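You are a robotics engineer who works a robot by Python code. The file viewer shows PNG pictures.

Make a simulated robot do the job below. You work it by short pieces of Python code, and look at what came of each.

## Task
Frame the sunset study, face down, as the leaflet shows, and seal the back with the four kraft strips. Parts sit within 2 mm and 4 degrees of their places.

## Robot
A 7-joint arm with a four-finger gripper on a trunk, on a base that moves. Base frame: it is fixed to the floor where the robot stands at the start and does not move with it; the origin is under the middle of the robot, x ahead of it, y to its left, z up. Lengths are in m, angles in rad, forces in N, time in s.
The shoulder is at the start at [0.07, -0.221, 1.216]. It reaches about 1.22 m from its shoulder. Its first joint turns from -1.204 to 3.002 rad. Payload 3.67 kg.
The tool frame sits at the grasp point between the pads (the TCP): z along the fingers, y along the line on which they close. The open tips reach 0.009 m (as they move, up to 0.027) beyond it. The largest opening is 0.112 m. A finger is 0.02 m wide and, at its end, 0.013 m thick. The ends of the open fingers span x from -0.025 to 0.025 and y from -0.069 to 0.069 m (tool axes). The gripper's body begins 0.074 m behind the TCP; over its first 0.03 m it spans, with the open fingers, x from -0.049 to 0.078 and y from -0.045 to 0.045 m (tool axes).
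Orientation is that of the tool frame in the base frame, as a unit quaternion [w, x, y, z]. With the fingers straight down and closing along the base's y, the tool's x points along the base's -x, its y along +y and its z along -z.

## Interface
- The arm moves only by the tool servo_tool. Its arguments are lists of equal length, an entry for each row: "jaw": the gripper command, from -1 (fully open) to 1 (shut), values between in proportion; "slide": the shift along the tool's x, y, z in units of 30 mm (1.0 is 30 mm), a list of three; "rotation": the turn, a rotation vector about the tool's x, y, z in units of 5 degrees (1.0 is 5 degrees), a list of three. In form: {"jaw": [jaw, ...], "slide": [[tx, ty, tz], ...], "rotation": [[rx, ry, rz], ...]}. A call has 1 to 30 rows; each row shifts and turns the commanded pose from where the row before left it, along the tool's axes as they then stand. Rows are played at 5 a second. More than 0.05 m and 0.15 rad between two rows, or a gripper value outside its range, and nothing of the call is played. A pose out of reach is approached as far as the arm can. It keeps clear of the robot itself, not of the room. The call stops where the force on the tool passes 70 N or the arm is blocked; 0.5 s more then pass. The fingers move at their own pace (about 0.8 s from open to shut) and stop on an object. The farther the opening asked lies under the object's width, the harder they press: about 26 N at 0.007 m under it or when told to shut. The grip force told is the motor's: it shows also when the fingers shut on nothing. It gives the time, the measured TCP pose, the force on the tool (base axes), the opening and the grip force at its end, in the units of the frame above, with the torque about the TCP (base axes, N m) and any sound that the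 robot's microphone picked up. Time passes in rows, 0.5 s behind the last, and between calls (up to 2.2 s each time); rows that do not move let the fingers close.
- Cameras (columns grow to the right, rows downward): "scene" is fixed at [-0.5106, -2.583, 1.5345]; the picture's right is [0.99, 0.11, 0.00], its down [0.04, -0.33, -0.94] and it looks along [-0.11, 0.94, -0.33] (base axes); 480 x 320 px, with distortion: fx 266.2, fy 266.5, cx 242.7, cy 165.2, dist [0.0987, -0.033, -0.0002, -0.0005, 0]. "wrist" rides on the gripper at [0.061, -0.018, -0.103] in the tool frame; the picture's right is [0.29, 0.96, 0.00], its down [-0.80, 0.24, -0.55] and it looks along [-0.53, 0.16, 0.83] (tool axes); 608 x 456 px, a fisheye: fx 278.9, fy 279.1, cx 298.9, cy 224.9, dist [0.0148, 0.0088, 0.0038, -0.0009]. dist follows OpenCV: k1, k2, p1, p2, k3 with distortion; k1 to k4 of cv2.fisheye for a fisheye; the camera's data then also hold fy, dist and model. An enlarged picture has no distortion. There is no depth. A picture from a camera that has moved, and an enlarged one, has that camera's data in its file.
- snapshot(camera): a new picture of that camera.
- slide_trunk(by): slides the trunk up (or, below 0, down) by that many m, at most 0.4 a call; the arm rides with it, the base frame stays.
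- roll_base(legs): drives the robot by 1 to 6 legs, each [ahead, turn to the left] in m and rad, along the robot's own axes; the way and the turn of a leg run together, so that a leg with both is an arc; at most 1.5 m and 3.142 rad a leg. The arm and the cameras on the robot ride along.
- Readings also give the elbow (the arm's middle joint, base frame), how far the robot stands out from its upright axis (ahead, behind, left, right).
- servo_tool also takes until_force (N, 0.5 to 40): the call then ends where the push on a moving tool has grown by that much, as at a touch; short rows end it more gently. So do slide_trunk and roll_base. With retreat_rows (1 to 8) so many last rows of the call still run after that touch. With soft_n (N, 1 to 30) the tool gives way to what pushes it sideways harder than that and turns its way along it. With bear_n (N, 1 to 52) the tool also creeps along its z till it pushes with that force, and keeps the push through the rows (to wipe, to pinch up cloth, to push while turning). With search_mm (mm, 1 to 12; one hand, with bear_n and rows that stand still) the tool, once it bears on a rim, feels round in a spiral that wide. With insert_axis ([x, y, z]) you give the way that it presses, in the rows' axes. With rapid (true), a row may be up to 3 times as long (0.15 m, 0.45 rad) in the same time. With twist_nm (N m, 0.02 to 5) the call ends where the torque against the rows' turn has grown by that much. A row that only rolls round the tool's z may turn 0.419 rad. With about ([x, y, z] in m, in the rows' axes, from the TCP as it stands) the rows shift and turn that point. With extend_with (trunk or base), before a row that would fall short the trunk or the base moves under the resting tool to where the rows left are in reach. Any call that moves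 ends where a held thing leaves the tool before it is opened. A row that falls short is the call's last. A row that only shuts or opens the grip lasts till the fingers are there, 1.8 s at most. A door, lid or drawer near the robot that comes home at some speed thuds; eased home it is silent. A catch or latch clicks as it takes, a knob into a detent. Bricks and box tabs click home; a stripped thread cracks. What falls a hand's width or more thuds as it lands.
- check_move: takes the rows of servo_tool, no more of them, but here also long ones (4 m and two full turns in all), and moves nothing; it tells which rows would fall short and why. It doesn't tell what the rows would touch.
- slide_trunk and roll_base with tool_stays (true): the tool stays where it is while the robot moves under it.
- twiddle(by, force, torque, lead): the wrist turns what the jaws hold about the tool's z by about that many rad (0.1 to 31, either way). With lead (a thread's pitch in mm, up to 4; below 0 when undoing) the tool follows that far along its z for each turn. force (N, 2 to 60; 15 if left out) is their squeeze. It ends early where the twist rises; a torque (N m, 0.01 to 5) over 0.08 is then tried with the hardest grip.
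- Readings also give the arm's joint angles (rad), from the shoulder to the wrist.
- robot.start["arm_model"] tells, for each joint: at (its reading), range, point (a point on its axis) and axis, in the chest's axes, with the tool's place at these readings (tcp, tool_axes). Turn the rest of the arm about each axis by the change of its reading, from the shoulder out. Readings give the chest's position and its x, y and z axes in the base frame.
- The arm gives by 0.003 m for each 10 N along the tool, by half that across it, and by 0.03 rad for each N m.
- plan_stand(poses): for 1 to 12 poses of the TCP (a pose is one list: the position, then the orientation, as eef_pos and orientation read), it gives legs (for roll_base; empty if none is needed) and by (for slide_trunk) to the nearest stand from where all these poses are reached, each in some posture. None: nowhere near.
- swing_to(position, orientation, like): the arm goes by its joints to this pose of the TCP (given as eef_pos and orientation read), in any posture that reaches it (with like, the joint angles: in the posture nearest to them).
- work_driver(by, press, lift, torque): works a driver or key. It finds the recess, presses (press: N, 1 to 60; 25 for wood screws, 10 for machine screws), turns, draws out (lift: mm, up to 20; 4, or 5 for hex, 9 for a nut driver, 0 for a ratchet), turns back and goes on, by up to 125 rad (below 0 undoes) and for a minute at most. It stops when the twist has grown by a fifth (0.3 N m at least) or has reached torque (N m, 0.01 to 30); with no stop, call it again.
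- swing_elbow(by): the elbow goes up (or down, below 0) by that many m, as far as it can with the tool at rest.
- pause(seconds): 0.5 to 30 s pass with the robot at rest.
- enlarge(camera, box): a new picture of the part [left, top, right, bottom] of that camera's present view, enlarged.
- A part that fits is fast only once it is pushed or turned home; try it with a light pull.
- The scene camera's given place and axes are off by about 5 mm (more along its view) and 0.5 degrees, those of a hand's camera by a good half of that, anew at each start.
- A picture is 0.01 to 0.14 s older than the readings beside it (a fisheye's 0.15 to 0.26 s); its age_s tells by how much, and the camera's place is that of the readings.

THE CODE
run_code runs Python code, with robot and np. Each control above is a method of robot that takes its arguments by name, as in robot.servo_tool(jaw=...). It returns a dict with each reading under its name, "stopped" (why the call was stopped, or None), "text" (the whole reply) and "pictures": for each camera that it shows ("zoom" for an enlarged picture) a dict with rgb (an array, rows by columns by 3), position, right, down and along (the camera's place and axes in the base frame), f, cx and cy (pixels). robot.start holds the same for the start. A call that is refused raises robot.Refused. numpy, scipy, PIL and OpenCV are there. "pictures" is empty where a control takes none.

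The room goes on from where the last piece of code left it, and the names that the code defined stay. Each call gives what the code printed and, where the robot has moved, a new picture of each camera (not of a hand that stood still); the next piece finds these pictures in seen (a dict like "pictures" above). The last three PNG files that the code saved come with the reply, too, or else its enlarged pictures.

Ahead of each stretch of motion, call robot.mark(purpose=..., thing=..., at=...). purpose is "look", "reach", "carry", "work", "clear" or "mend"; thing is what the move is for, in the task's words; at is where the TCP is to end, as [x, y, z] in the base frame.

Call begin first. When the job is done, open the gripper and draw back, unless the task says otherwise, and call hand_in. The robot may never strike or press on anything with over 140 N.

Request:
begin()

```text
The code runs in /workdir/runs/start0.
t: 0.0
eef_pos: [0.2834, 0.4572, 1.1585]
orientation: [-0.001, 0.0, 1.0, 0.0]
wrist_force: [0.1, -0.3, 0.5]
ft_torque: [-0.01, -0.02, -0.02]
opening: 0.112
grip_force: 0.2
joint angles: [2.07, -0.41, 1.651, 1.658, 2.018, 1.412, -1.091]
elbow: [0.4736, 0.0186, 1.4414]
trunk travel left (down, up): [-0.664, 0.176]
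robot x, y, heading: [-0.0003, -0.0035, -0.003]
stands out: [0.571, 0.28, 0.536, 0.31]
chest position: [0.0001, -0.0011, 1.2156]
chest axes: [[1.0, 0.0, -0.0001], [0.0, 1.0, -0.0001], [0.0001, 0.0001, 1.0]]
at 0 s; pictures: scene, wrist
```

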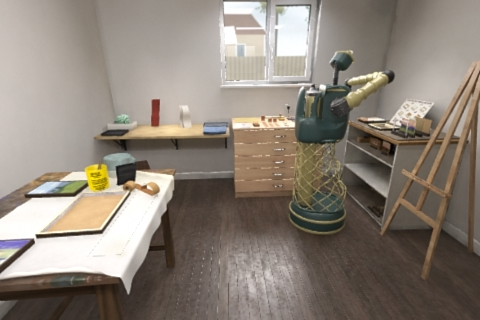

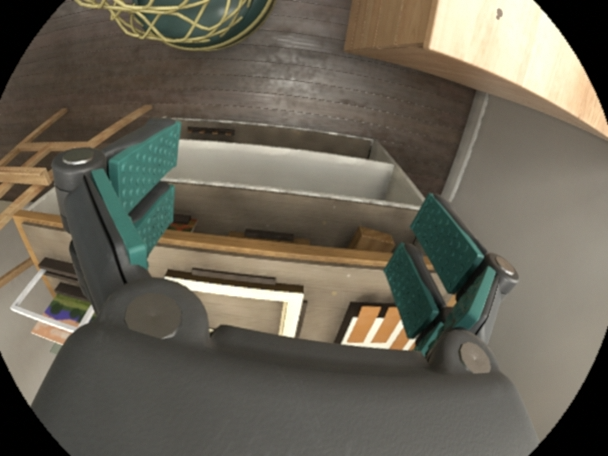

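```python
print(robot.start.keys())
print(robot.start['arm_model'])
for k,v in robot.start['pictures'].items():
    print(k,{a:b for a,b in v.items() if a!='rgb'})
r=robot.enlarge(camera='scene',box=[345,85,455,160])
r=robot.enlarge(camera='scene',box=[0,140,200,300])
r=robot.enlarge(camera='scene',box=[220,95,310,155])
print(r['text'])
```

```text
dict_keys(['stopped', 'text', 't', 'eef_pos', 'orientation', 'wrist_force', 'ft_torque', 'opening', 'grip_force', 'joint angles', 'elbow', 'trunk travel left (down, up)', 'robot x, y, heading', 'stands out', 'chest position', 'chest axes', 'pictures', 'arm_model'])
{'at': [2.07048, -0.40998, 1.65161, 1.65771, 2.0183, 1.41267, -1.09101], 'range': [[-1.15192, 2.96706], [-0.40143, 2.56563], [-2.56563, 2.56563], [0.03491, 2.51327], [-2.86234, 2.86234], [-2.00713, 2.00713], [-3.00197, 3.00197]], 'point': [[0.0698, -0.1363, 0.0001], [0.0698, -0.2216, 0.0001], [0.1954, -0.1594, 0.0687], [0.4742, 0.0191, 0.2243], [0.4323, 0.1711, 0.2158], [0.2836, 0.457, 0.1645], [0.2836, 0.4571, 0.1095]], 'axis': [[0.0, -1.0, -0.0001], [0.4793, 0.0001, -0.8777], [0.8049, 0.3986, 0.4396], [-0.4495, -0.0741, 0.8902], [-0.4557, 0.8761, -0.1572], [-0.8871, -0.4615, -0.0002], [0.0001, 0.0003, -1.0]], 'slides': [False, False, False, False, False, False, False], 'tcp': [0.2836, 0.4571, -0.057], 'tool_axes': [[-1.0, 0.0002, -0.0001], [0.0002, 1.0, 0.0003], [0.0001, 0.0003, -1.0]]}
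scene {'position': array([-0.5106, -2.583 ,  1.5345]), 'right': array([0.9937, 0.1119, 0.    ]), 'down': array([ 0.0371, -0.3295, -0.9434]), 'along': array([-0.1055,  0.9375, -0.3316]), 'f': 266.2, 'cx': 242.7, 'cy': 165.2, 'fy': 266.5, 'dist': array([ 0.0987, -0.033 , -0.0002, -0.0005,  0.    ]), 'model': 'radial', 'age_s': 0.053}
wrist {'position': array([0.2229, 0.4383, 1.2623]), 'right': array([-2.885e-01,  9.574e-01,  3.000e-04]), 'down': array([0.7973, 0.24  , 0.5538]), 'along': array([ 0.5302,  0.16  , -0.8327]), 'f': 278.9, 'cx': 298.9, 'cy': 224.9, 'fy': 279.1, 'dist': array([ 0.0148,  0.0088,  0.0038, -0.0009]), 'model': 'fisheye', 'age_s': 0.226}
5.36 times; it has an f, cx and cy of its own
at 0 s; pictures: 002_zoom.png, 003_zoom.png, 004_zoom.png
```

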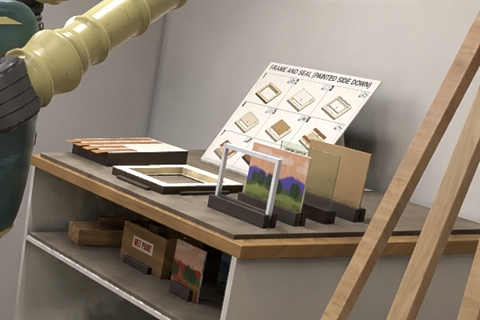

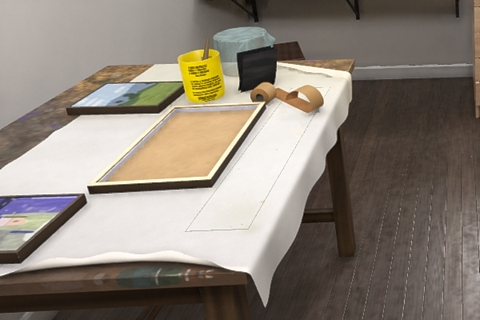

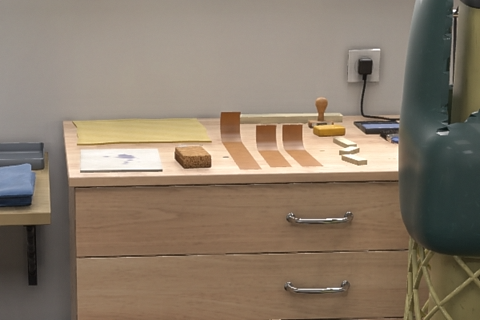

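```python
from PIL import Image
import cv2
def save(img,name,s=2):
    im=Image.fromarray(np.asarray(img).astype(np.uint8))
    if s!=1: im=im.resize((int(im.width*s),int(im.height*s)),Image.LANCZOS)
    im.save(name)
def zoom(cam,box,name=None,s=2):
    r=robot.enlarge(camera=cam,box=[float(b) for b in box]); p=r['pictures']['zoom']
    if name: save(p['rgb'],name,s)
    return p
z1=zoom('scene',[385,95,439,131],'a.png',2.5)
z2=zoom('scene',[385,112,439,148],'b.png',2.5)
z3=zoom('scene',[350,105,410,145],'c.png',2.5)
print({a:b for a,b in z1.items() if a!='rgb'},z1['rgb'].shape)
```

```text
{'position': array([-0.5106, -2.583 ,  1.5345]), 'right': array([0.9937, 0.1119, 0.    ]), 'down': array([ 0.0371, -0.3295, -0.9434]), 'along': array([-0.1055,  0.9375, -0.3316]), 'f': 2411.6, 'cx': -1240.7, 'cy': 616.7, 'age_s': 0.053} (320, 480, 3)
at 0 s; pictures: a.png, b.png, c.png
```

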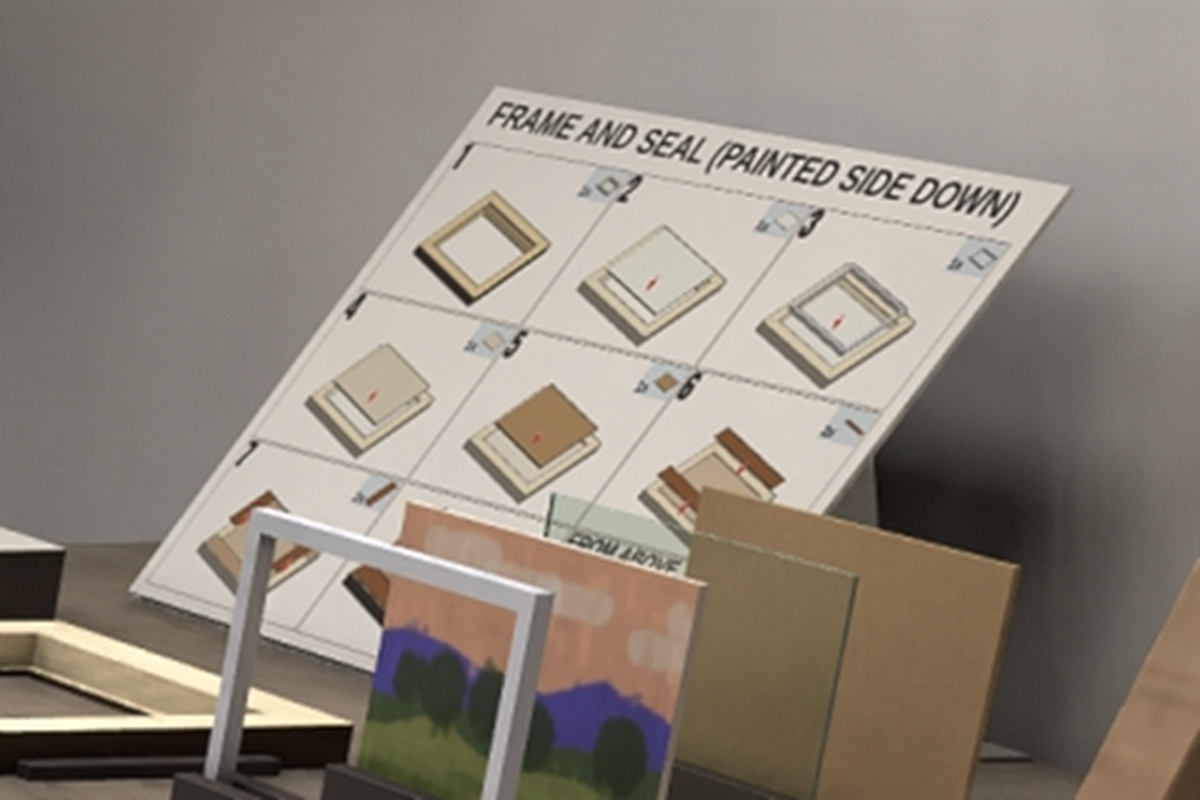

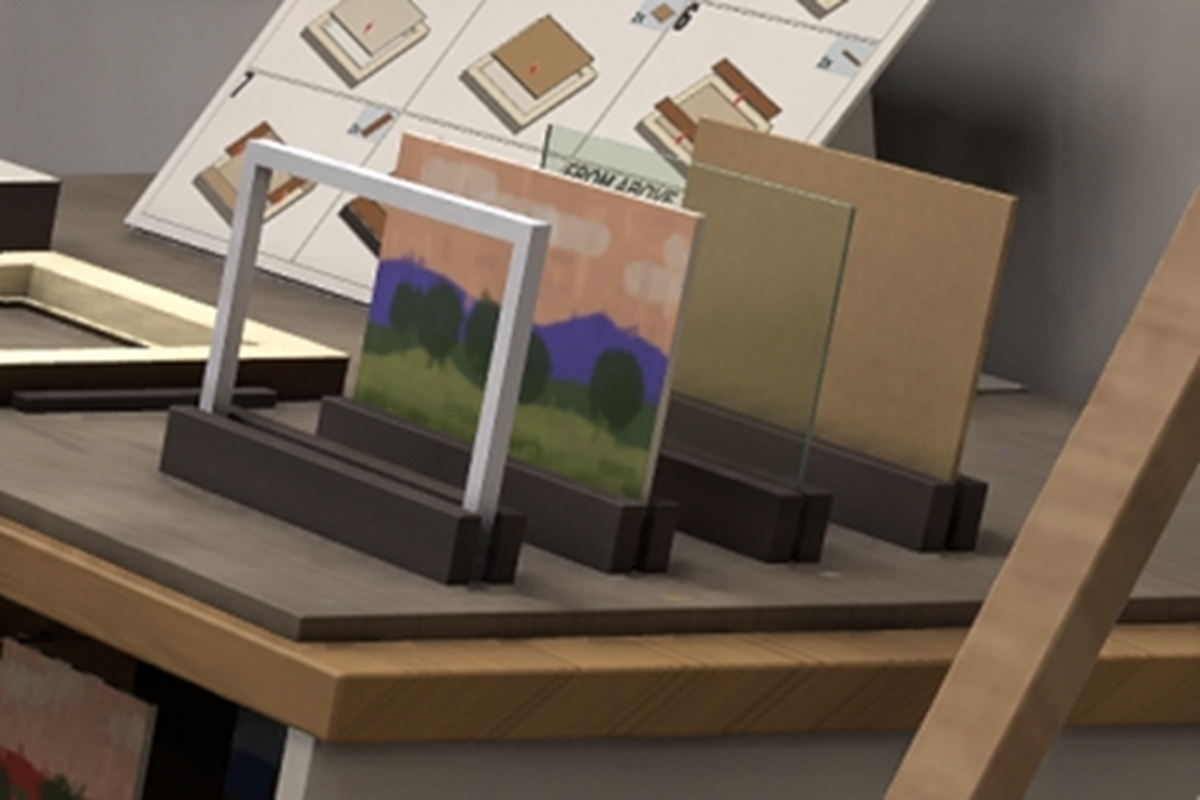

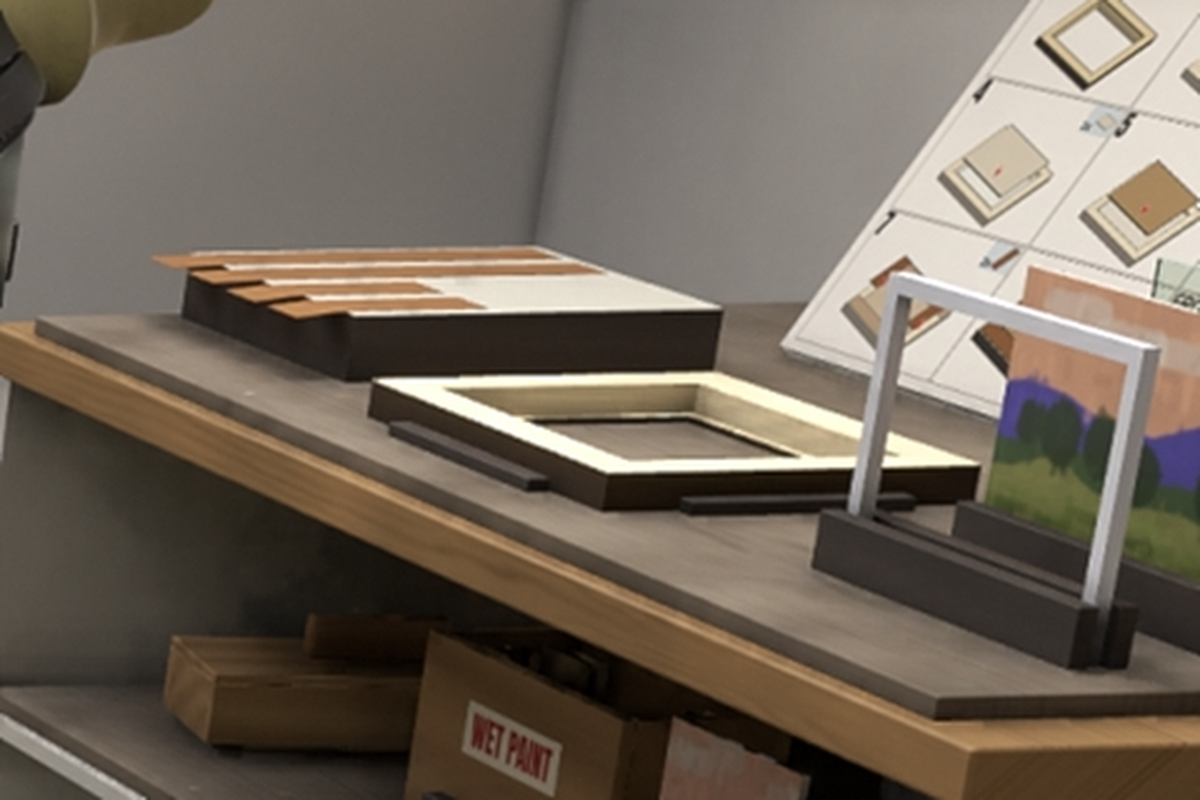

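```python
z4=zoom('scene',[365,135,410,165],'a.png',2.5)
z5=zoom('wrist',[0,220,160,360],'b.png',2)
z6=zoom('wrist',[150,220,450,380],'c.png',2)
print({a:b for a,b in z5.items() if a!='rgb'},z5['rgb'].shape)
```

```text
{'position': array([0.2229, 0.4383, 1.2623]), 'right': array([-2.885e-01,  9.574e-01,  3.000e-04]), 'down': array([0.7973, 0.24  , 0.5538]), 'along': array([ 0.5302,  0.16  , -0.8327]), 'f': 279.9, 'cx': 600.0, 'cy': 7.6, 'age_s': 0.226} (608, 608, 3)
at 0 s; pictures: a.png, b.png, c.png
```

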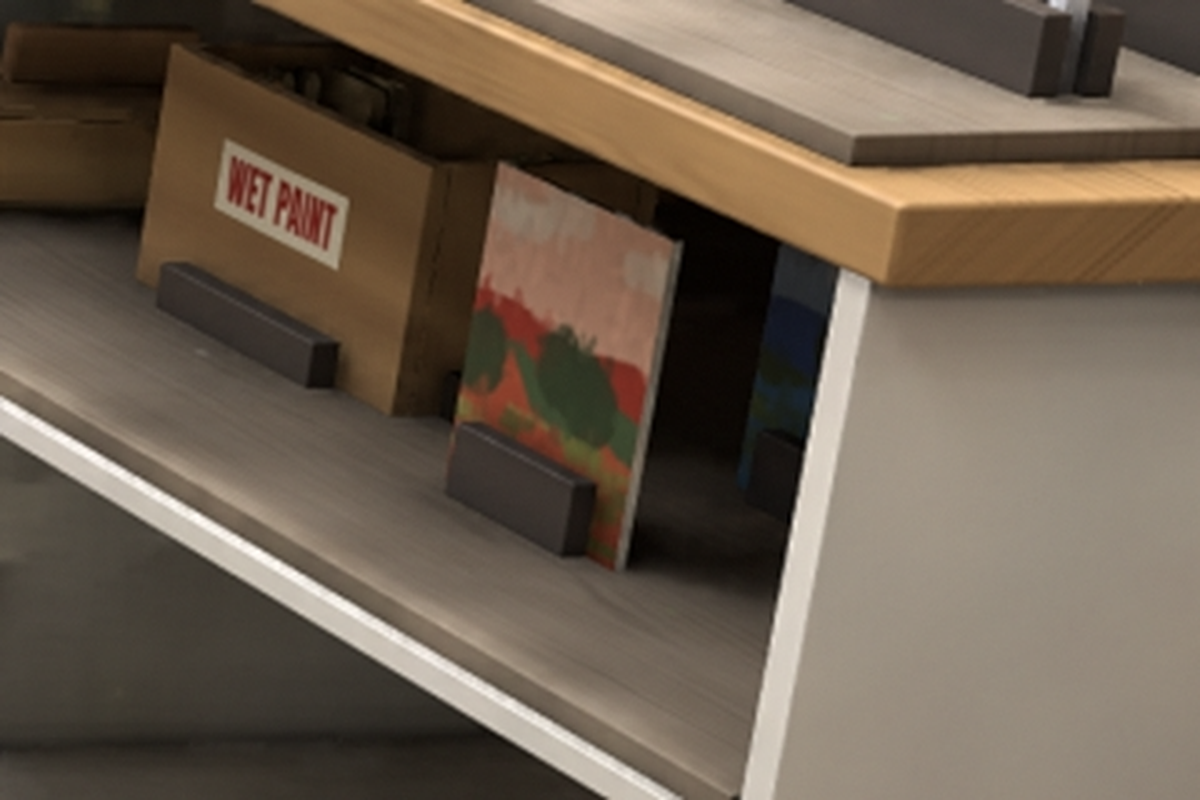

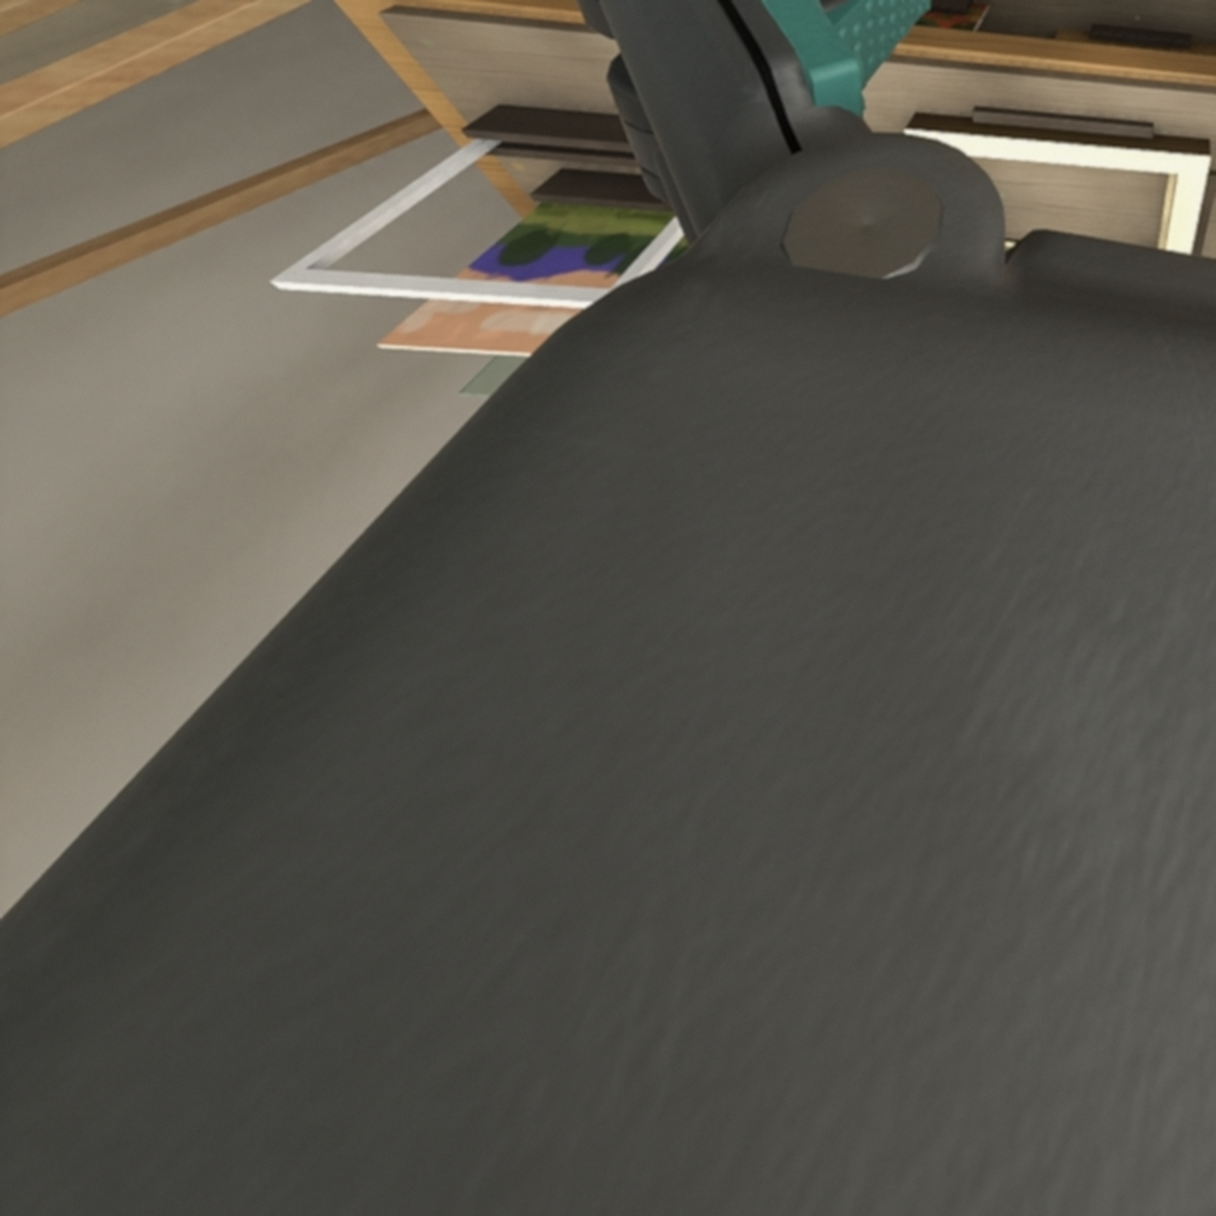

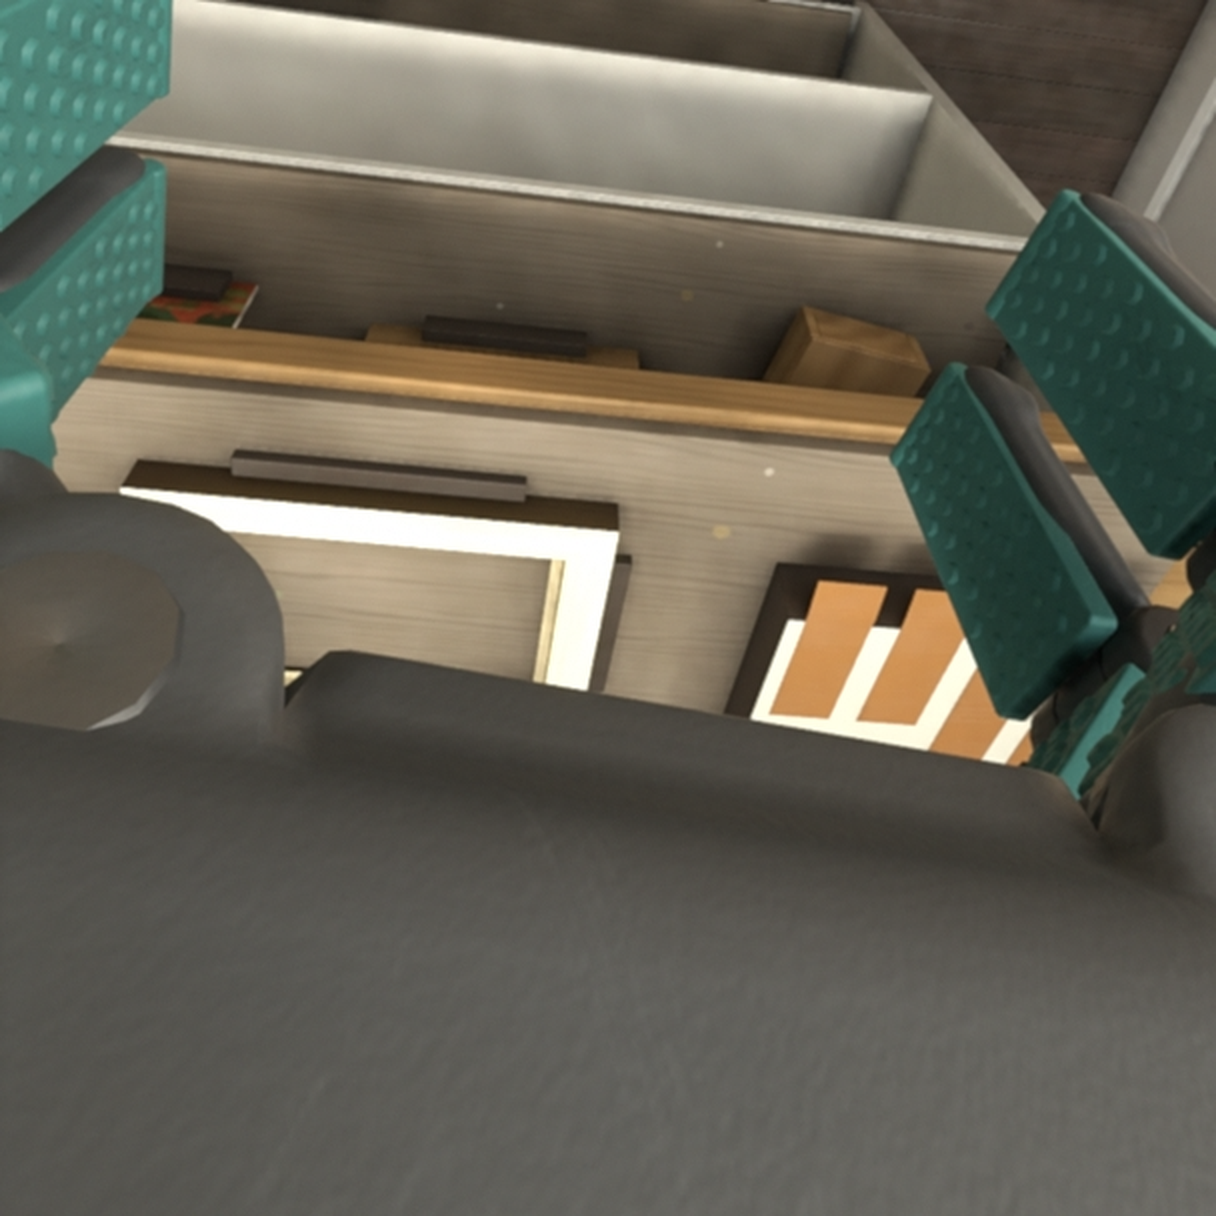

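```python
from scipy.spatial.transform import Rotation as Rot
np.set_printoptions(precision=4,suppress=True,linewidth=150)
def ray(p,u,v,s=1):
    u=(u+0.5)/s-0.5; v=(v+0.5)/s-0.5
    f=p['f'];fy=p.get('fy',f)
    if p.get('model')=='fisheye':
        K=np.array([[f,0,p['cx']],[0,fy,p['cy']],[0,0,1]])
        xd=(u-p['cx'])/f; yd=(v-p['cy'])/fy; td=np.hypot(xd,yd); k=p['dist']; t=td
        for _ in range(20): t=td/(1+k[0]*t**2+k[1]*t**4+k[2]*t**6+k[3]*t**8)
        c=np.array([np.sin(t)*xd/td,np.sin(t)*yd/td,np.cos(t)])
    elif p.get('model')=='radial':
        K=np.array([[f,0,p['cx']],[0,fy,p['cy']],[0,0,1]])
        x,y=cv2.undistortPoints(np.array([[[u,v]]],float),K,np.array(p['dist']))[0,0]; c=np.array([x,y,1])
    else: c=np.array([(u-p['cx'])/f,(v-p['cy'])/fy,1])
    d=c[0]*np.array(p['right'])+c[1]*np.array(p['down'])+c[2]*np.array(p['along'])
    return np.array(p['position']),d/np.linalg.norm(d)
def tri(*rays):
    A=np.zeros((3,3));b=np.zeros(3)
    for o,d in rays:
        M=np.eye(3)-np.outer(d,d);A+=M;b+=M@o
    x=np.linalg.solve(A,b)
    return x,[float(np.linalg.norm(np.cross(x-o,d)).round(4)) for o,d in rays]
def onp(r,z,ax=2):
    o,d=r; return o+d*(z-o[ax])/d[ax]
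def proj(p,X,s=1):
    X=np.atleast_2d(X)-np.array(p['position'])
    c=np.stack([X@np.array(p['right']),X@np.array(p['down']),X@np.array(p['along'])],1)
    f=p['f'];fy=p.get('fy',f)
    if p.get('model')=='fisheye':
        r=np.hypot(c[:,0],c[:,1]);t=np.arctan2(r,c[:,2]);k=p['dist'];td=t*(1+k[0]*t**2+k[1]*t**4+k[2]*t**6+k[3]*t**8)
        u=p['cx']+f*td*c[:,0]/r; v=p['cy']+fy*td*c[:,1]/r
    else:
        u=p['cx']+f*c[:,0]/c[:,2]; v=p['cy']+fy*c[:,1]/c[:,2]
    return (np.stack([u,v],1)+0.5)*s-0.5
print('frame near lowy',tri(ray(z6,121,490,2),ray(z3,607,474,2.5)))
print('frame near highy',tri(ray(z6,618,532,2),ray(z3,373,378,2.5)))
print('frame near lowy bottom',tri(ray(z6,136,463,2),ray(z3,603,509,2.5)))
print('block near lowy top',tri(ray(z6,789,620,2),ray(z3,352,315,2.5)))
print('block near lowy bot',tri(ray(z6,777,563,2),ray(z3,345,380,2.5)))
print('strip1 tip',tri(ray(z6,819,581,2),ray(z3,293,319,2.5)))
print('strip1 end',tri(ray(z6,770,714,2),ray(z3,486,307,2.5)))
print('spacer top',tri(ray(z5,272,283,2),ray(z2,534,226,2.5)))
print('study top',tri(ray(z5,378,346,2),ray(z2,700,214,2.5)))
print('glass top',tri(ray(z5,459,393,2),ray(z2,853,206,2.5)))
print('stand top',tri(ray(z5,463,131,2),ray(z2,462,516,2.5)))
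```

```text
frame near lowy (array([0.5776, 0.3143, 0.9615]), [0.0003, 0.0003])
frame near highy (array([0.5297, 0.5384, 0.9688]), [0.0005, 0.0005])
frame near lowy bottom (array([0.5782, 0.3135, 0.9433]), [0.0003, 0.0003])
block near lowy top (array([0.5421, 0.6257, 0.9889]), [0.0006, 0.0006])
block near lowy bot (array([0.5448, 0.6274, 0.9517]), [0.0013, 0.0013])
strip1 tip (array([0.5125, 0.6287, 0.9866]), [0.0024, 0.0024])
strip1 end (array([0.6202, 0.648 , 0.9887]), [0.0025, 0.0025])
spacer top (array([0.6834, 0.005 , 1.08  ]), [0.0057, 0.0057])
study top (array([0.7559, 0.0268, 1.0807]), [0.0074, 0.0074])
glass top (array([0.8241, 0.0476, 1.0805]), [0.0085, 0.0085])
stand top (array([ 0.6749, -0.0026,  0.964 ]), [0.0034, 0.0034])
at 0 s; pictures: none, as the robot has not moved
```

```python
AM=robot.start['arm_model']
Z=np.array([0,0,1.])
def uv(a): a=np.radians(a); return np.array([np.cos(a),np.sin(a),0]),np.array([-np.sin(a),np.cos(a),0])
U,V=uv(12)
def q2R(q): return Rot.from_quat([q[1],q[2],q[3],q[0]]).as_matrix()
def R2q(R): x,y,z,w=Rot.from_matrix(R).as_quat(); return [float(w),float(x),float(y),float(z)]
def Rt(head,pitch,flip=False):
    # tool z heads 'head' deg, pitched down by 'pitch' deg; tool y points down/back (flip: up/forward)
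    u,v=uv(head);p=np.radians(pitch)
    z=u*np.cos(p)-Z*np.sin(p); x=v if flip else -v
    return np.stack([x,np.cross(z,x),z],1)
def fk(q,chest_p,chest_R):
    R=np.eye(3);t=np.zeros(3);pts=[];axs=[]
    for i in range(7):
        p=np.array(AM['point'][i]);a=np.array(AM['axis'][i]);a=a/np.linalg.norm(a)
        pts.append(chest_p+chest_R@(R@p+t));axs.append(chest_R@R@a)
        Ri=Rot.from_rotvec(a*(q[i]-AM['at'][i])).as_matrix()
        t=R@(p-Ri@p)+t;R=R@Ri
    return chest_p+chest_R@(R@np.array(AM['tcp'])+t),chest_R@R@np.array(AM['tool_axes']).T,np.array(pts),np.array(axs)
for flip in (False,True):
    poses=[([0.80,0.135,1.09],Rt(12,90,flip)),([0.875,0.15,1.26],Rt(12,90,flip)),([0.66,0.09,1.09],Rt(12,90,flip)),
      ([0.57,0.43,0.99],Rt(12,15,flip)),([0.57,0.43,1.0],Rt(12,65,flip)),([0.50,0.63,0.99],Rt(12,10,flip)),([0.475,0.76,0.99],Rt(12,10,flip)),([0.6,0.78,1.2],Rt(12,30,flip)),
      ([0.6,0.31,1.0],Rt(102,30,flip)),([0.73,0.34,1.0],Rt(102,30,flip)),([0.69,0.57,0.99],Rt(102,90,flip))]
    r=robot.plan_stand(poses=[list(p)+R2q(R) for p,R in poses]); print(flip,r['text'])
    for p,R in poses:
        r=robot.plan_stand(poses=[list(p)+R2q(R)]); print('   ',p,r['text'].replace('\n',' | '))
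```

```text
False legs: [[0.0, -1.571], [-0.225, 0.0], [0.0, 1.833]]
by: 0.0
    [0.8, 0.135, 1.09] legs: [[0.0, -1.571], [-0.075, 0.0], [0.0, 1.571]] | by: 0.0
    [0.875, 0.15, 1.26] legs: [[0.15, 0.0]] | by: 0.0
    [0.66, 0.09, 1.09] legs: [] | by: 0.0
    [0.57, 0.43, 0.99] legs: [] | by: 0.0
    [0.57, 0.43, 1.0] legs: [] | by: 0.0
    [0.5, 0.63, 0.99] legs: [[0.0, -1.571], [-0.15, 0.0], [0.0, 1.571]] | by: 0.0
    [0.475, 0.76, 0.99] legs: [[0.0, -1.571], [-0.15, 0.0], [0.0, 1.833]] | by: 0.0
    [0.6, 0.78, 1.2] legs: [[0.0, -1.571], [-0.225, 0.0], [0.0, 1.833]] | by: 0.0
    [0.6, 0.31, 1.0] legs: [] | by: 0.0
    [0.73, 0.34, 1.0] legs: [] | by: 0.0
    [0.69, 0.57, 0.99] legs: [[0.0, 0.785], [0.2121, 0.0], [0.0, -0.785]] | by: 0.0
True legs: [[0.0, -1.571], [-0.225, 0.0], [0.0, 1.833]]
by: 0.0
    [0.8, 0.135, 1.09] legs: [[0.0, -1.571], [-0.075, 0.0], [0.0, 1.571]] | by: 0.0
    [0.875, 0.15, 1.26] legs: [[0.15, 0.0]] | by: 0.0
    [0.66, 0.09, 1.09] legs: [] | by: 0.0
    [0.57, 0.43, 0.99] legs: [] | by: 0.0
    [0.57, 0.43, 1.0] legs: [] | by: 0.0
    [0.5, 0.63, 0.99] legs: [[0.0, -1.571], [-0.15, 0.0], [0.0, 1.571]] | by: 0.0
    [0.475, 0.76, 0.99] legs: [[0.0, -1.571], [-0.15, 0.0], [0.0, 1.833]] | by: 0.0
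    [0.6, 0.78, 1.2] legs: [[0.0, -1.571], [-0.225, 0.0], [0.0, 1.833]] | by: 0.0
    [0.6, 0.31, 1.0] legs: [] | by: 0.0
    [0.73, 0.34, 1.0] legs: [] | by: 0.0
    [0.69, 0.57, 0.99] legs: [[0.0, 0.785], [0.2121, 0.0], [0.0, -0.785]] | by: 0.0
at 0 s; pictures: scene, wrist
```

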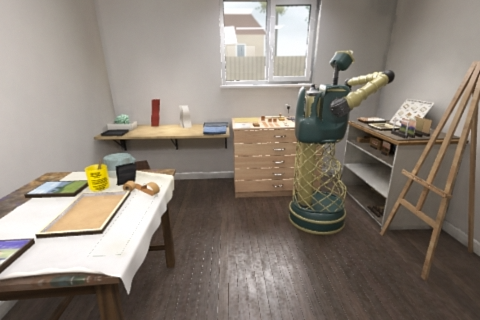

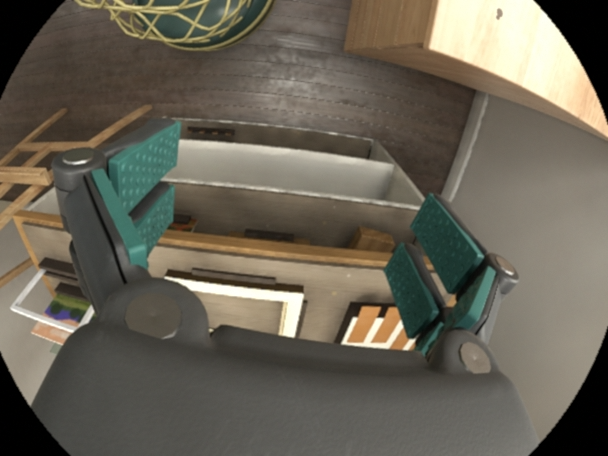

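```python
RNG=np.array(AM['range'])
def chest(x,y,h,z=1.2156): return np.array([x,y,z]),Rot.from_euler('z',h).as_matrix()
def ik(p,R,q0,ch,it=80,center=0.3):
    q=np.array(q0,float);mid=RNG.mean(1);half=(RNG[:,1]-RNG[:,0])/2
    for k in range(it):
        P,RR,pts,axs=fk(q,*ch)
        e=np.r_[np.array(p)-P,0.3*Rot.from_matrix(R@RR.T).as_rotvec()]
        J=np.vstack([np.cross(axs,P-pts).T,0.3*axs.T])
        Ji=J.T@np.linalg.inv(J@J.T+1e-4*np.eye(6))
        g=-((q-mid)/half)**5*center*(k<it-8)
        dq=Ji@e+(np.eye(7)-Ji@J)@g
        m=np.abs(dq).max()
        if m>0.25:dq*=0.25/m
        q=np.clip(q+dq,RNG[:,0],RNG[:,1])
        if m<1e-4:break
    return q,np.linalg.norm(e),np.minimum(q-RNG[:,0],RNG[:,1]-q).min(),pts[3]
w0=robot.start['pictures']['wrist'];s0=robot.start['pictures']['scene']
print('drawer floor corner',onp(ray(w0,345,50),0),'bench floor',onp(ray(w0,375,140),0),onp(ray(w0,170,118),0),'wall',onp(ray(w0,477,92),0))
e1=onp(ray(z6,110,345,2),0.935);e2=onp(ray(z6,900,425,2),0.935);print('bench edge',e1,e2,e1@U,e2@U)
print('easel feet',onp(ray(s0,382,234),0),onp(ray(s0,424,279),0))
flip=False
poses=[([0.80,0.135,1.09],Rt(12,90,flip)),([0.875,0.15,1.24],Rt(12,80,flip)),([0.66,0.09,1.09],Rt(12,90,flip)),
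      ([0.57,0.43,0.99],Rt(12,15,flip)),([0.57,0.43,1.0],Rt(12,65,flip)),([0.50,0.63,0.99],Rt(12,10,flip)),([0.475,0.76,0.99],Rt(12,10,flip)),([0.6,0.78,1.2],Rt(12,30,flip)),
      ([0.6,0.31,1.0],Rt(102,30,flip)),([0.73,0.34,1.0],Rt(102,30,flip)),([0.69,0.57,0.99],Rt(102,70,flip))]
q0=np.array(robot.start['joint angles'])
import time;t0=time.time()
for st in [(0,0,0.9),(0.1,0.12,0.87),(0.1,0.17,1.05),(0.13,0.13,0.785),(0.08,0.22,0.5)]:
    print(st)
    for p,R in poses:
        q,e,m,el=ik(p,R,[1.3,0.0,1.2,1.5,1.5,1.2,-2],chest(*st),it=50); print('  ',p,q.round(2),round(e,4),round(m,2),el.round(2))
print(time.time()-t0)
```

```text
drawer floor corner [0.118  0.6113 0.    ] bench floor [0.4612 0.8865 0.    ] [ 0.6179 -0.0846  0.    ] wall [0.0291 1.2896 0.    ]
bench edge [0.5163 0.298  0.935 ] [0.4575 0.656  0.935 ] 0.566971877417351 0.5839087846357892
easel feet [ 0.5956 -0.1227  0.    ] [ 0.6816 -0.7081  0.    ]
(0, 0, 0.9)
   [0.8, 0.135, 1.09] [ 2.02  1.44  1.28  1.93  1.68  1.69 -3.  ] 0.16 0.0 [ 0.68 -0.33  1.25]
   [0.875, 0.15, 1.24] [ 2.23  1.33  1.27  1.74  1.62  1.8  -3.  ] 0.1942 0.0 [ 0.69 -0.29  1.3 ]
   [0.66, 0.09, 1.09] [ 2.03  1.58  1.35  2.28  1.72  1.75 -3.  ] 0.0921 0.0 [ 0.64 -0.38  1.22]
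   [0.57, 0.43, 0.99] [ 2.22 -0.03  0.39  2.2   0.99  1.52 -1.78] 0.0 0.31 [0.46 0.28 1.5 ]
   [0.57, 0.43, 1.0] [ 2.24  0.55  0.71  2.11  1.44  1.12 -2.58] 0.0 0.41 [0.65 0.05 1.48]
   [0.5, 0.63, 0.99] [ 2.06 -0.18  0.58  1.75  1.08  1.62 -2.07] 0.0001 0.22 [0.42 0.35 1.43]
   [0.475, 0.76, 0.99] [ 1.91 -0.25  0.67  1.37  1.04  1.63 -2.32] 0.0001 0.15 [0.4  0.39 1.35]
   [0.6, 0.78, 1.2] [ 2.17 -0.04  0.76  1.26  1.38  1.31 -2.79] 0.0 0.21 [0.46 0.29 1.48]
   [0.6, 0.31, 1.0] [ 2.35  1.44  0.5   2.29 -1.47 -0.24 -1.83] 0.0 0.22 [ 0.67 -0.34  1.25]
   [0.73, 0.34, 1.0] [ 1.71  1.42  1.2   1.98 -0.94 -0.42 -2.4 ] 0.0 0.53 [ 0.69 -0.31  1.22]
   [0.69, 0.57, 0.99] [ 1.61  0.78  1.49  1.58  1.62  1.16 -3.  ] 0.5403 0.0 [0.73 0.02 1.23]
(0.1, 0.12, 0.87)
   [0.8, 0.135, 1.09] [ 2.01  1.69  1.39  2.23  1.69  1.8  -3.  ] 0.1469 0.0 [ 0.7  -0.32  1.2 ]
   [0.875, 0.15, 1.24] [ 2.19  1.55  1.47  2.04  1.66  1.96 -3.  ] 0.1727 0.0 [ 0.74 -0.27  1.24]
   [0.66, 0.09, 1.09] [ 2.03  1.84  1.47  2.51  1.8   1.86 -3.  ] 0.1021 0.0 [ 0.65 -0.37  1.17]
   [0.57, 0.43, 0.99] [ 2.23 -0.15  0.49  2.48  1.12  1.68 -1.51] 0.0001 0.03 [0.52 0.42 1.5 ]
   [0.57, 0.43, 1.0] [ 2.3   0.57  0.75  2.44  1.37  1.19 -2.3 ] 0.0 0.07 [0.74 0.14 1.5 ]
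   [0.5, 0.63, 0.99] [ 2.14 -0.27  0.67  2.04  1.23  1.76 -1.83] 0.0001 0.13 [0.47 0.47 1.46]
   [0.475, 0.76, 0.99] [ 2.03 -0.32  0.73  1.71  1.18  1.77 -2.08] 0.0001 0.08 [0.46 0.49 1.41]
   [0.6, 0.78, 1.2] [ 2.33  0.    0.84  1.68  1.4   1.42 -2.54] 0.0001 0.4 [0.55 0.35 1.56]
   [0.6, 0.31, 1.0] [ 2.97  1.11 -0.9   2.51 -0.25 -0.01 -3.  ] 0.3252 0.0 [ 0.72 -0.23  1.42]
   [0.73, 0.34, 1.0] [ 2.97  1.27 -0.49  2.32 -0.23 -0.2  -3.  ] 0.1611 0.0 [ 0.73 -0.25  1.35]
   [0.69, 0.57, 0.99] [ 1.84  0.9   1.2   1.99  1.6   1.01 -3.  ] 0.4661 0.0 [0.83 0.04 1.3 ]
(0.1, 0.17, 1.05)
   [0.8, 0.135, 1.09] [ 1.82  2.06  1.64  2.29  1.68  1.87 -3.  ] 0.1886 0.0 [ 0.64 -0.29  1.17]
   [0.875, 0.15, 1.24] [ 1.84  1.88  1.92  2.08  1.66  2.01 -3.  ] 0.2056 0.0 [ 0.71 -0.24  1.19]
   [0.66, 0.09, 1.09] [ 2.05  2.24  1.63  2.51  1.81  2.01 -3.  ] 0.167 0.0 [ 0.57 -0.32  1.09]
   [0.57, 0.43, 0.99] [ 2.21 -0.12  0.31  2.51  1.13  1.65 -1.25] 0.081 0.0 [0.48 0.53 1.5 ]
   [0.57, 0.43, 1.0] [ 2.42  0.91  0.59  2.51  1.28  1.35 -2.28] 0.0717 0.0 [0.79 0.14 1.45]
   [0.5, 0.63, 0.99] [ 2.19 -0.2   0.53  2.24  1.32  1.71 -1.63] 0.0001 0.2 [0.43 0.55 1.49]
   [0.475, 0.76, 0.99] [ 2.13 -0.22  0.59  1.94  1.31  1.71 -1.87] 0.0001 0.18 [0.43 0.57 1.46]
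   [0.6, 0.78, 1.2] [ 2.46  0.18  0.67  1.92  1.41  1.41 -2.42] 0.0 0.5 [0.56 0.38 1.6 ]
   [0.6, 0.31, 1.0] [ 2.43  0.37 -0.91  2.51 -1.6   1.4  -1.8 ] 0.066 0.0 [0.67 0.3  1.56]
   [0.73, 0.34, 1.0] [ 2.97  0.71 -1.19  2.51  0.08 -0.37 -3.  ] 0.4583 0.0 [0.68 0.01 1.58]
   [0.69, 0.57, 0.99] [ 2.15  1.21  0.86  2.17  1.58  0.99 -3.  ] 0.4609 0.0 [0.83 0.05 1.31]
(0.13, 0.13, 0.785)
   [0.8, 0.135, 1.09] [ 2.04  1.6   1.33  2.28  1.71  1.76 -3.  ] 0.1328 0.0 [ 0.72 -0.33  1.22]
   [0.875, 0.15, 1.24] [ 2.2   1.47  1.44  2.08  1.71  1.91 -3.  ] 0.1589 0.0 [ 0.75 -0.29  1.26]
   [0.66, 0.09, 1.09] [ 2.07  1.74  1.42  2.51  1.82  1.82 -3.  ] 0.102 0.0 [ 0.67 -0.38  1.19]
   [0.57, 0.43, 0.99] [ 2.21 -0.21  0.61  2.47  1.16  1.73 -1.52] 0.0001 0.04 [0.54 0.41 1.49]
   [0.57, 0.43, 1.0] [ 2.26  0.45  0.84  2.44  1.39  1.19 -2.25] 0.0 0.07 [0.75 0.15 1.5 ]
   [0.5, 0.63, 0.99] [ 2.12 -0.34  0.77  2.02  1.23  1.82 -1.85] 0.0001 0.06 [0.5  0.46 1.44]
   [0.475, 0.76, 0.99] [ 2.   -0.39  0.82  1.69  1.15  1.83 -2.1 ] 0.0001 0.01 [0.49 0.49 1.39]
   [0.6, 0.78, 1.2] [ 2.31 -0.07  0.94  1.67  1.39  1.47 -2.54] 0.0001 0.33 [0.57 0.35 1.55]
   [0.6, 0.31, 1.0] [ 2.58  0.49 -0.32  2.51 -1.38  0.85 -1.8 ] 0.0671 0.0 [0.71 0.03 1.58]
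   [0.73, 0.34, 1.0] [ 2.16  1.56  0.72  2.33 -1.24 -0.39 -2.16] 0.0 0.19 [ 0.73 -0.32  1.21]
   [0.69, 0.57, 0.99] [ 1.84  0.79  1.21  2.01  1.59  0.99 -3.  ] 0.4502 0.0 [0.85 0.05 1.31]
(0.08, 0.22, 0.5)
   [0.8, 0.135, 1.09] [ 1.92  1.34  1.38  2.09  1.72  1.66 -3.  ] 0.2004 0.0 [ 0.62 -0.31  1.26]
   [0.875, 0.15, 1.24] [ 2.06  1.23  1.47  1.9   1.7   1.76 -3.  ] 0.2263 0.0 [ 0.64 -0.27  1.31]
   [0.66, 0.09, 1.09] [ 2.04  1.53  1.34  2.42  1.77  1.72 -3.  ] 0.1567 0.0 [ 0.54 -0.37  1.23]
   [0.57, 0.43, 0.99] [ 2.19 -0.21  0.62  2.5   0.89  1.77 -1.61] 0.0001 0.01 [0.56 0.38 1.49]
   [0.57, 0.43, 1.0] [ 2.29  0.36  0.83  2.43  1.33  1.06 -2.43] 0.0 0.09 [0.66 0.11 1.52]
   [0.5, 0.63, 0.99] [ 2.1  -0.38  0.86  2.11  1.03  1.85 -1.89] 0.0001 0.02 [0.51 0.45 1.43]
   [0.475, 0.76, 0.99] [ 1.94 -0.4   0.96  1.79  0.93  1.91 -2.16] 0.0189 0.0 [0.52 0.47 1.37]
   [0.6, 0.78, 1.2] [ 2.31 -0.14  1.07  1.72  1.3   1.42 -2.58] 0.0001 0.26 [0.54 0.34 1.55]
   [0.6, 0.31, 1.0] [ 1.86  1.44  0.98  2.45 -1.15 -0.39 -2.3 ] 0.0 0.07 [ 0.58 -0.34  1.22]
   [0.73, 0.34, 1.0] [ 1.46  1.33  1.47  2.15 -0.92 -0.55 -2.52] 0.0 0.36 [ 0.63 -0.3   1.19]
   [0.69, 0.57, 0.99] [ 1.66  0.64  1.42  1.92  1.61  1.11 -3.  ] 0.5144 0.0 [0.77 0.02 1.25]
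0.890946626663208
at 0 s; pictures: none, as the robot has not moved
```

```python
flip=True
poses=[([0.80,0.135,1.09],Rt(12,90,flip)),([0.875,0.15,1.24],Rt(12,80,flip)),([0.66,0.09,1.09],Rt(12,90,flip)),
      ([0.57,0.43,0.99],Rt(12,15,flip)),([0.57,0.43,1.0],Rt(12,65,flip)),([0.50,0.63,0.99],Rt(12,5,flip)),([0.475,0.76,0.99],Rt(12,5,flip)),([0.43,0.75,0.99],Rt(12,5,flip)),([0.6,0.78,1.2],Rt(12,30,flip)),
      ([0.6,0.30,1.0],Rt(102,30,flip)),([0.73,0.33,1.0],Rt(102,30,flip)),([0.69,0.57,0.99],Rt(102,70,flip))]
for st in [(0,0,0.9),(0,0,1.05),(0.05,0.08,1.0),(0.0,0.15,0.9)]:
    print(st)
    for p,R in poses:
        q,e,m,el=ik(p,R,[1.8,0.3,1.0,1.8,1.5,1.2,0],chest(*st),it=50); print('  ',p,q.round(2),round(e,4),round(m,2),el.round(2))
```

```text
(0, 0, 0.9)
   [0.8, 0.135, 1.09] [ 2.16  1.44  1.12  1.93  1.69  1.67 -0.4 ] 0.0 0.34 [ 0.68 -0.33  1.26]
   [0.875, 0.15, 1.24] [ 2.35  1.32  1.13  1.74  1.65  1.77 -0.51] 0.0 0.24 [ 0.68 -0.29  1.32]
   [0.66, 0.09, 1.09] [ 2.04  1.58  1.34  2.28  1.72  1.75 -0.17] 0.0 0.23 [ 0.64 -0.38  1.22]
   [0.57, 0.43, 0.99] [2.21 0.   0.41 2.2  0.97 1.55 1.34] 0.0 0.31 [0.48 0.27 1.5 ]
   [0.57, 0.43, 1.0] [2.15 0.62 0.83 2.11 1.39 1.23 0.54] 0.0 0.41 [0.67 0.04 1.44]
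   [0.5, 0.63, 0.99] [ 2.03 -0.18  0.57  1.74  1.03  1.71  1.08] 0.0001 0.22 [0.42 0.36 1.41]
   [0.475, 0.76, 0.99] [ 1.85 -0.22  0.72  1.36  0.91  1.73  0.8 ] 0.0001 0.18 [0.41 0.39 1.33]
   [0.43, 0.75, 0.99] [ 1.86 -0.27  0.73  1.4   0.96  1.78  0.84] 0.0001 0.13 [0.39 0.39 1.33]
   [0.6, 0.78, 1.2] [2.09 0.03 0.9  1.26 1.25 1.42 0.33] 0.0 0.43 [0.49 0.29 1.46]
   [0.6, 0.3, 1.0] [ 2.68  1.15 -0.01  2.3   1.14 -0.1  -1.2 ] 0.0 0.22 [ 0.67 -0.28  1.39]
   [0.73, 0.33, 1.0] [ 2.52  0.73 -0.15  1.99  1.23 -0.62 -1.07] 0.0 0.45 [ 0.65 -0.1   1.51]
   [0.69, 0.57, 0.99] [ 1.75  0.76  1.27  1.58  1.74  1.05 -1.68] 0.0 0.94 [0.72 0.02 1.28]
(0, 0, 1.05)
   [0.8, 0.135, 1.09] [ 1.9   1.66  1.46  1.98  1.63  1.78 -0.4 ] 0.0 0.22 [ 0.67 -0.32  1.21]
   [0.875, 0.15, 1.24] [ 2.19  1.54  1.42  1.79  1.53  1.94 -0.52] 0.0 0.06 [ 0.7  -0.27  1.24]
   [0.66, 0.09, 1.09] [ 1.69  1.81  1.7   2.33  1.72  1.77 -0.2 ] 0.0 0.19 [ 0.63 -0.38  1.21]
   [0.57, 0.43, 0.99] [2.25 0.04 0.26 2.28 1.   1.51 1.45] 0.0 0.23 [0.45 0.31 1.52]
   [0.57, 0.43, 1.0] [2.21 0.82 0.76 2.19 1.35 1.3  0.57] 0.0 0.32 [0.7  0.04 1.42]
   [0.5, 0.63, 0.99] [ 2.08 -0.13  0.43  1.83  1.12  1.65  1.19] 0.0 0.27 [0.39 0.39 1.44]
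   [0.475, 0.76, 0.99] [ 1.94 -0.16  0.54  1.47  1.07  1.67  0.93] 0.0001 0.25 [0.38 0.42 1.37]
   [0.43, 0.75, 0.99] [ 1.95 -0.2   0.56  1.5   1.12  1.71  0.96] 0.0001 0.2 [0.36 0.43 1.38]
   [0.6, 0.78, 1.2] [2.18 0.16 0.74 1.38 1.31 1.38 0.4 ] 0.0 0.56 [0.5  0.3  1.49]
   [0.6, 0.3, 1.0] [ 1.96  1.79  0.97  2.35  1.64  0.45 -1.89] 0.0 0.17 [ 0.64 -0.37  1.16]
   [0.73, 0.33, 1.0] [ 2.24  1.71  0.75  2.04  2.05  0.53 -2.31] 0.0 0.47 [ 0.67 -0.32  1.17]
   [0.69, 0.57, 0.99] [ 1.82  0.96  1.19  1.67  1.72  1.04 -1.64] 0.0 0.84 [0.74 0.02 1.28]
(0.05, 0.08, 1.0)
   [0.8, 0.135, 1.09] [ 1.72  1.77  1.65  2.14  1.67  1.78 -0.41] 0.0 0.23 [ 0.67 -0.32  1.21]
   [0.875, 0.15, 1.24] [ 2.05  1.63  1.63  1.94  1.58  2.   -0.5 ] 0.0 0.01 [ 0.72 -0.26  1.22]
   [0.66, 0.09, 1.09] [ 1.54  1.95  1.86  2.46  1.78  1.72 -0.25] 0.0 0.05 [ 0.61 -0.38  1.23]
   [0.57, 0.43, 0.99] [ 2.25 -0.04  0.32  2.44  1.04  1.6   1.6 ] 0.0001 0.07 [0.48 0.39 1.51]
   [0.57, 0.43, 1.0] [2.25 0.82 0.75 2.38 1.32 1.32 0.7 ] 0.0 0.13 [0.74 0.08 1.43]
   [0.5, 0.63, 0.99] [ 2.13 -0.2   0.5   2.    1.19  1.73  1.33] 0.0001 0.2 [0.41 0.46 1.46]
   [0.475, 0.76, 0.99] [ 2.02 -0.23  0.58  1.67  1.15  1.74  1.07] 0.0001 0.18 [0.41 0.48 1.4 ]
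   [0.43, 0.75, 0.99] [ 2.02 -0.27  0.61  1.69  1.2   1.79  1.1 ] 0.0001 0.13 [0.39 0.49 1.4 ]
   [0.6, 0.78, 1.2] [2.29 0.15 0.76 1.63 1.34 1.42 0.54] 0.0 0.55 [0.54 0.33 1.54]
   [0.6, 0.3, 1.0] [ 1.89  1.93  1.02  2.49  1.64  0.49 -1.96] 0.0 0.02 [ 0.62 -0.37  1.15]
   [0.73, 0.33, 1.0] [ 2.22  1.86  0.81  2.2   1.92  0.63 -2.25] 0.0 0.32 [ 0.65 -0.32  1.12]
   [0.69, 0.57, 0.99] [ 1.9   1.02  1.12  1.9   1.66  1.01 -1.52] 0.0 0.62 [0.79 0.03 1.3 ]
(0.0, 0.15, 0.9)
   [0.8, 0.135, 1.09] [ 1.8   1.72  1.57  2.02  1.64  1.79 -0.58] 0.0 0.22 [ 0.6  -0.29  1.21]
   [0.875, 0.15, 1.24] [ 2.13  1.58  1.51  1.83  1.55  1.95 -0.67] 0.0 0.06 [ 0.64 -0.23  1.23]
   [0.66, 0.09, 1.09] [ 1.52  1.94  1.85  2.35  1.75  1.72 -0.45] 0.0 0.16 [ 0.51 -0.36  1.23]
   [0.57, 0.43, 0.99] [ 2.25 -0.    0.24  2.5   0.86  1.6   1.62] 0.0001 0.02 [0.48 0.41 1.51]
   [0.57, 0.43, 1.0] [2.24 0.93 0.77 2.4  1.26 1.34 0.55] 0.0 0.11 [0.7  0.03 1.4 ]
   [0.5, 0.63, 0.99] [ 2.14 -0.18  0.48  2.1   1.09  1.73  1.38] 0.0001 0.22 [0.41 0.48 1.46]
   [0.475, 0.76, 0.99] [ 2.05 -0.21  0.58  1.8   1.07  1.74  1.13] 0.0001 0.19 [0.4  0.51 1.42]
   [0.43, 0.75, 0.99] [ 2.06 -0.26  0.62  1.83  1.13  1.78  1.17] 0.0001 0.14 [0.38 0.52 1.42]
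   [0.6, 0.78, 1.2] [2.3  0.2  0.79 1.72 1.26 1.4  0.54] 0.0 0.6 [0.53 0.33 1.54]
   [0.6, 0.3, 1.0] [ 2.14  2.    0.88  2.39  1.87  0.71 -2.25] 0.0 0.13 [ 0.51 -0.35  1.09]
   [0.73, 0.33, 1.0] [ 2.39  1.86  0.68  2.09  2.07  0.76 -2.44] 0.0 0.43 [ 0.57 -0.3   1.11]
   [0.69, 0.57, 0.99] [ 1.88  1.03  1.15  1.88  1.7   1.02 -1.66] 0.0 0.64 [0.73 0.02 1.29]
at 0 s; pictures: none, as the robot has not moved
```

```python
print('leaflet BL',onp(ray(z2,128,226,2.5),0.947))
robot.mark(purpose='reach',thing='glass pane (turn the base to reach the bench)',at=[0.2834,0.4572,1.1585])
r=robot.roll_base(legs=[[0.0,0.8]],tool_stays=True)
print(r['text'])
last=r
```

```text
leaflet BL [0.8399 0.7776 0.947 ]
t: 7.3
eef_pos: [0.2831, 0.4575, 1.1585]
orientation: [0.001, -0.003, 1.0, 0.001]
wrist_force: [-0.1, -0.6, -0.4]
ft_torque: [0.0, 0.02, 0.0]
opening: 0.112
grip_force: 0.0
joint angles: [2.075, 0.34, 1.412, 2.033, 2.005, 1.384, -0.731]
elbow: [0.6168, 0.1173, 1.4557]
trunk travel left (down, up): [-0.664, 0.176]
robot x, y, heading: [0.0, 0.0007, 0.804]
stands out: [0.612, 0.28, 0.3, 0.436]
chest position: [0.0004, -0.0014, 1.2157]
chest axes: [[0.695, 0.719, -0.0002], [-0.719, 0.695, 0.0004], [0.0004, -0.0002, 1.0]]
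at 7 s; pictures: scene, wrist
```

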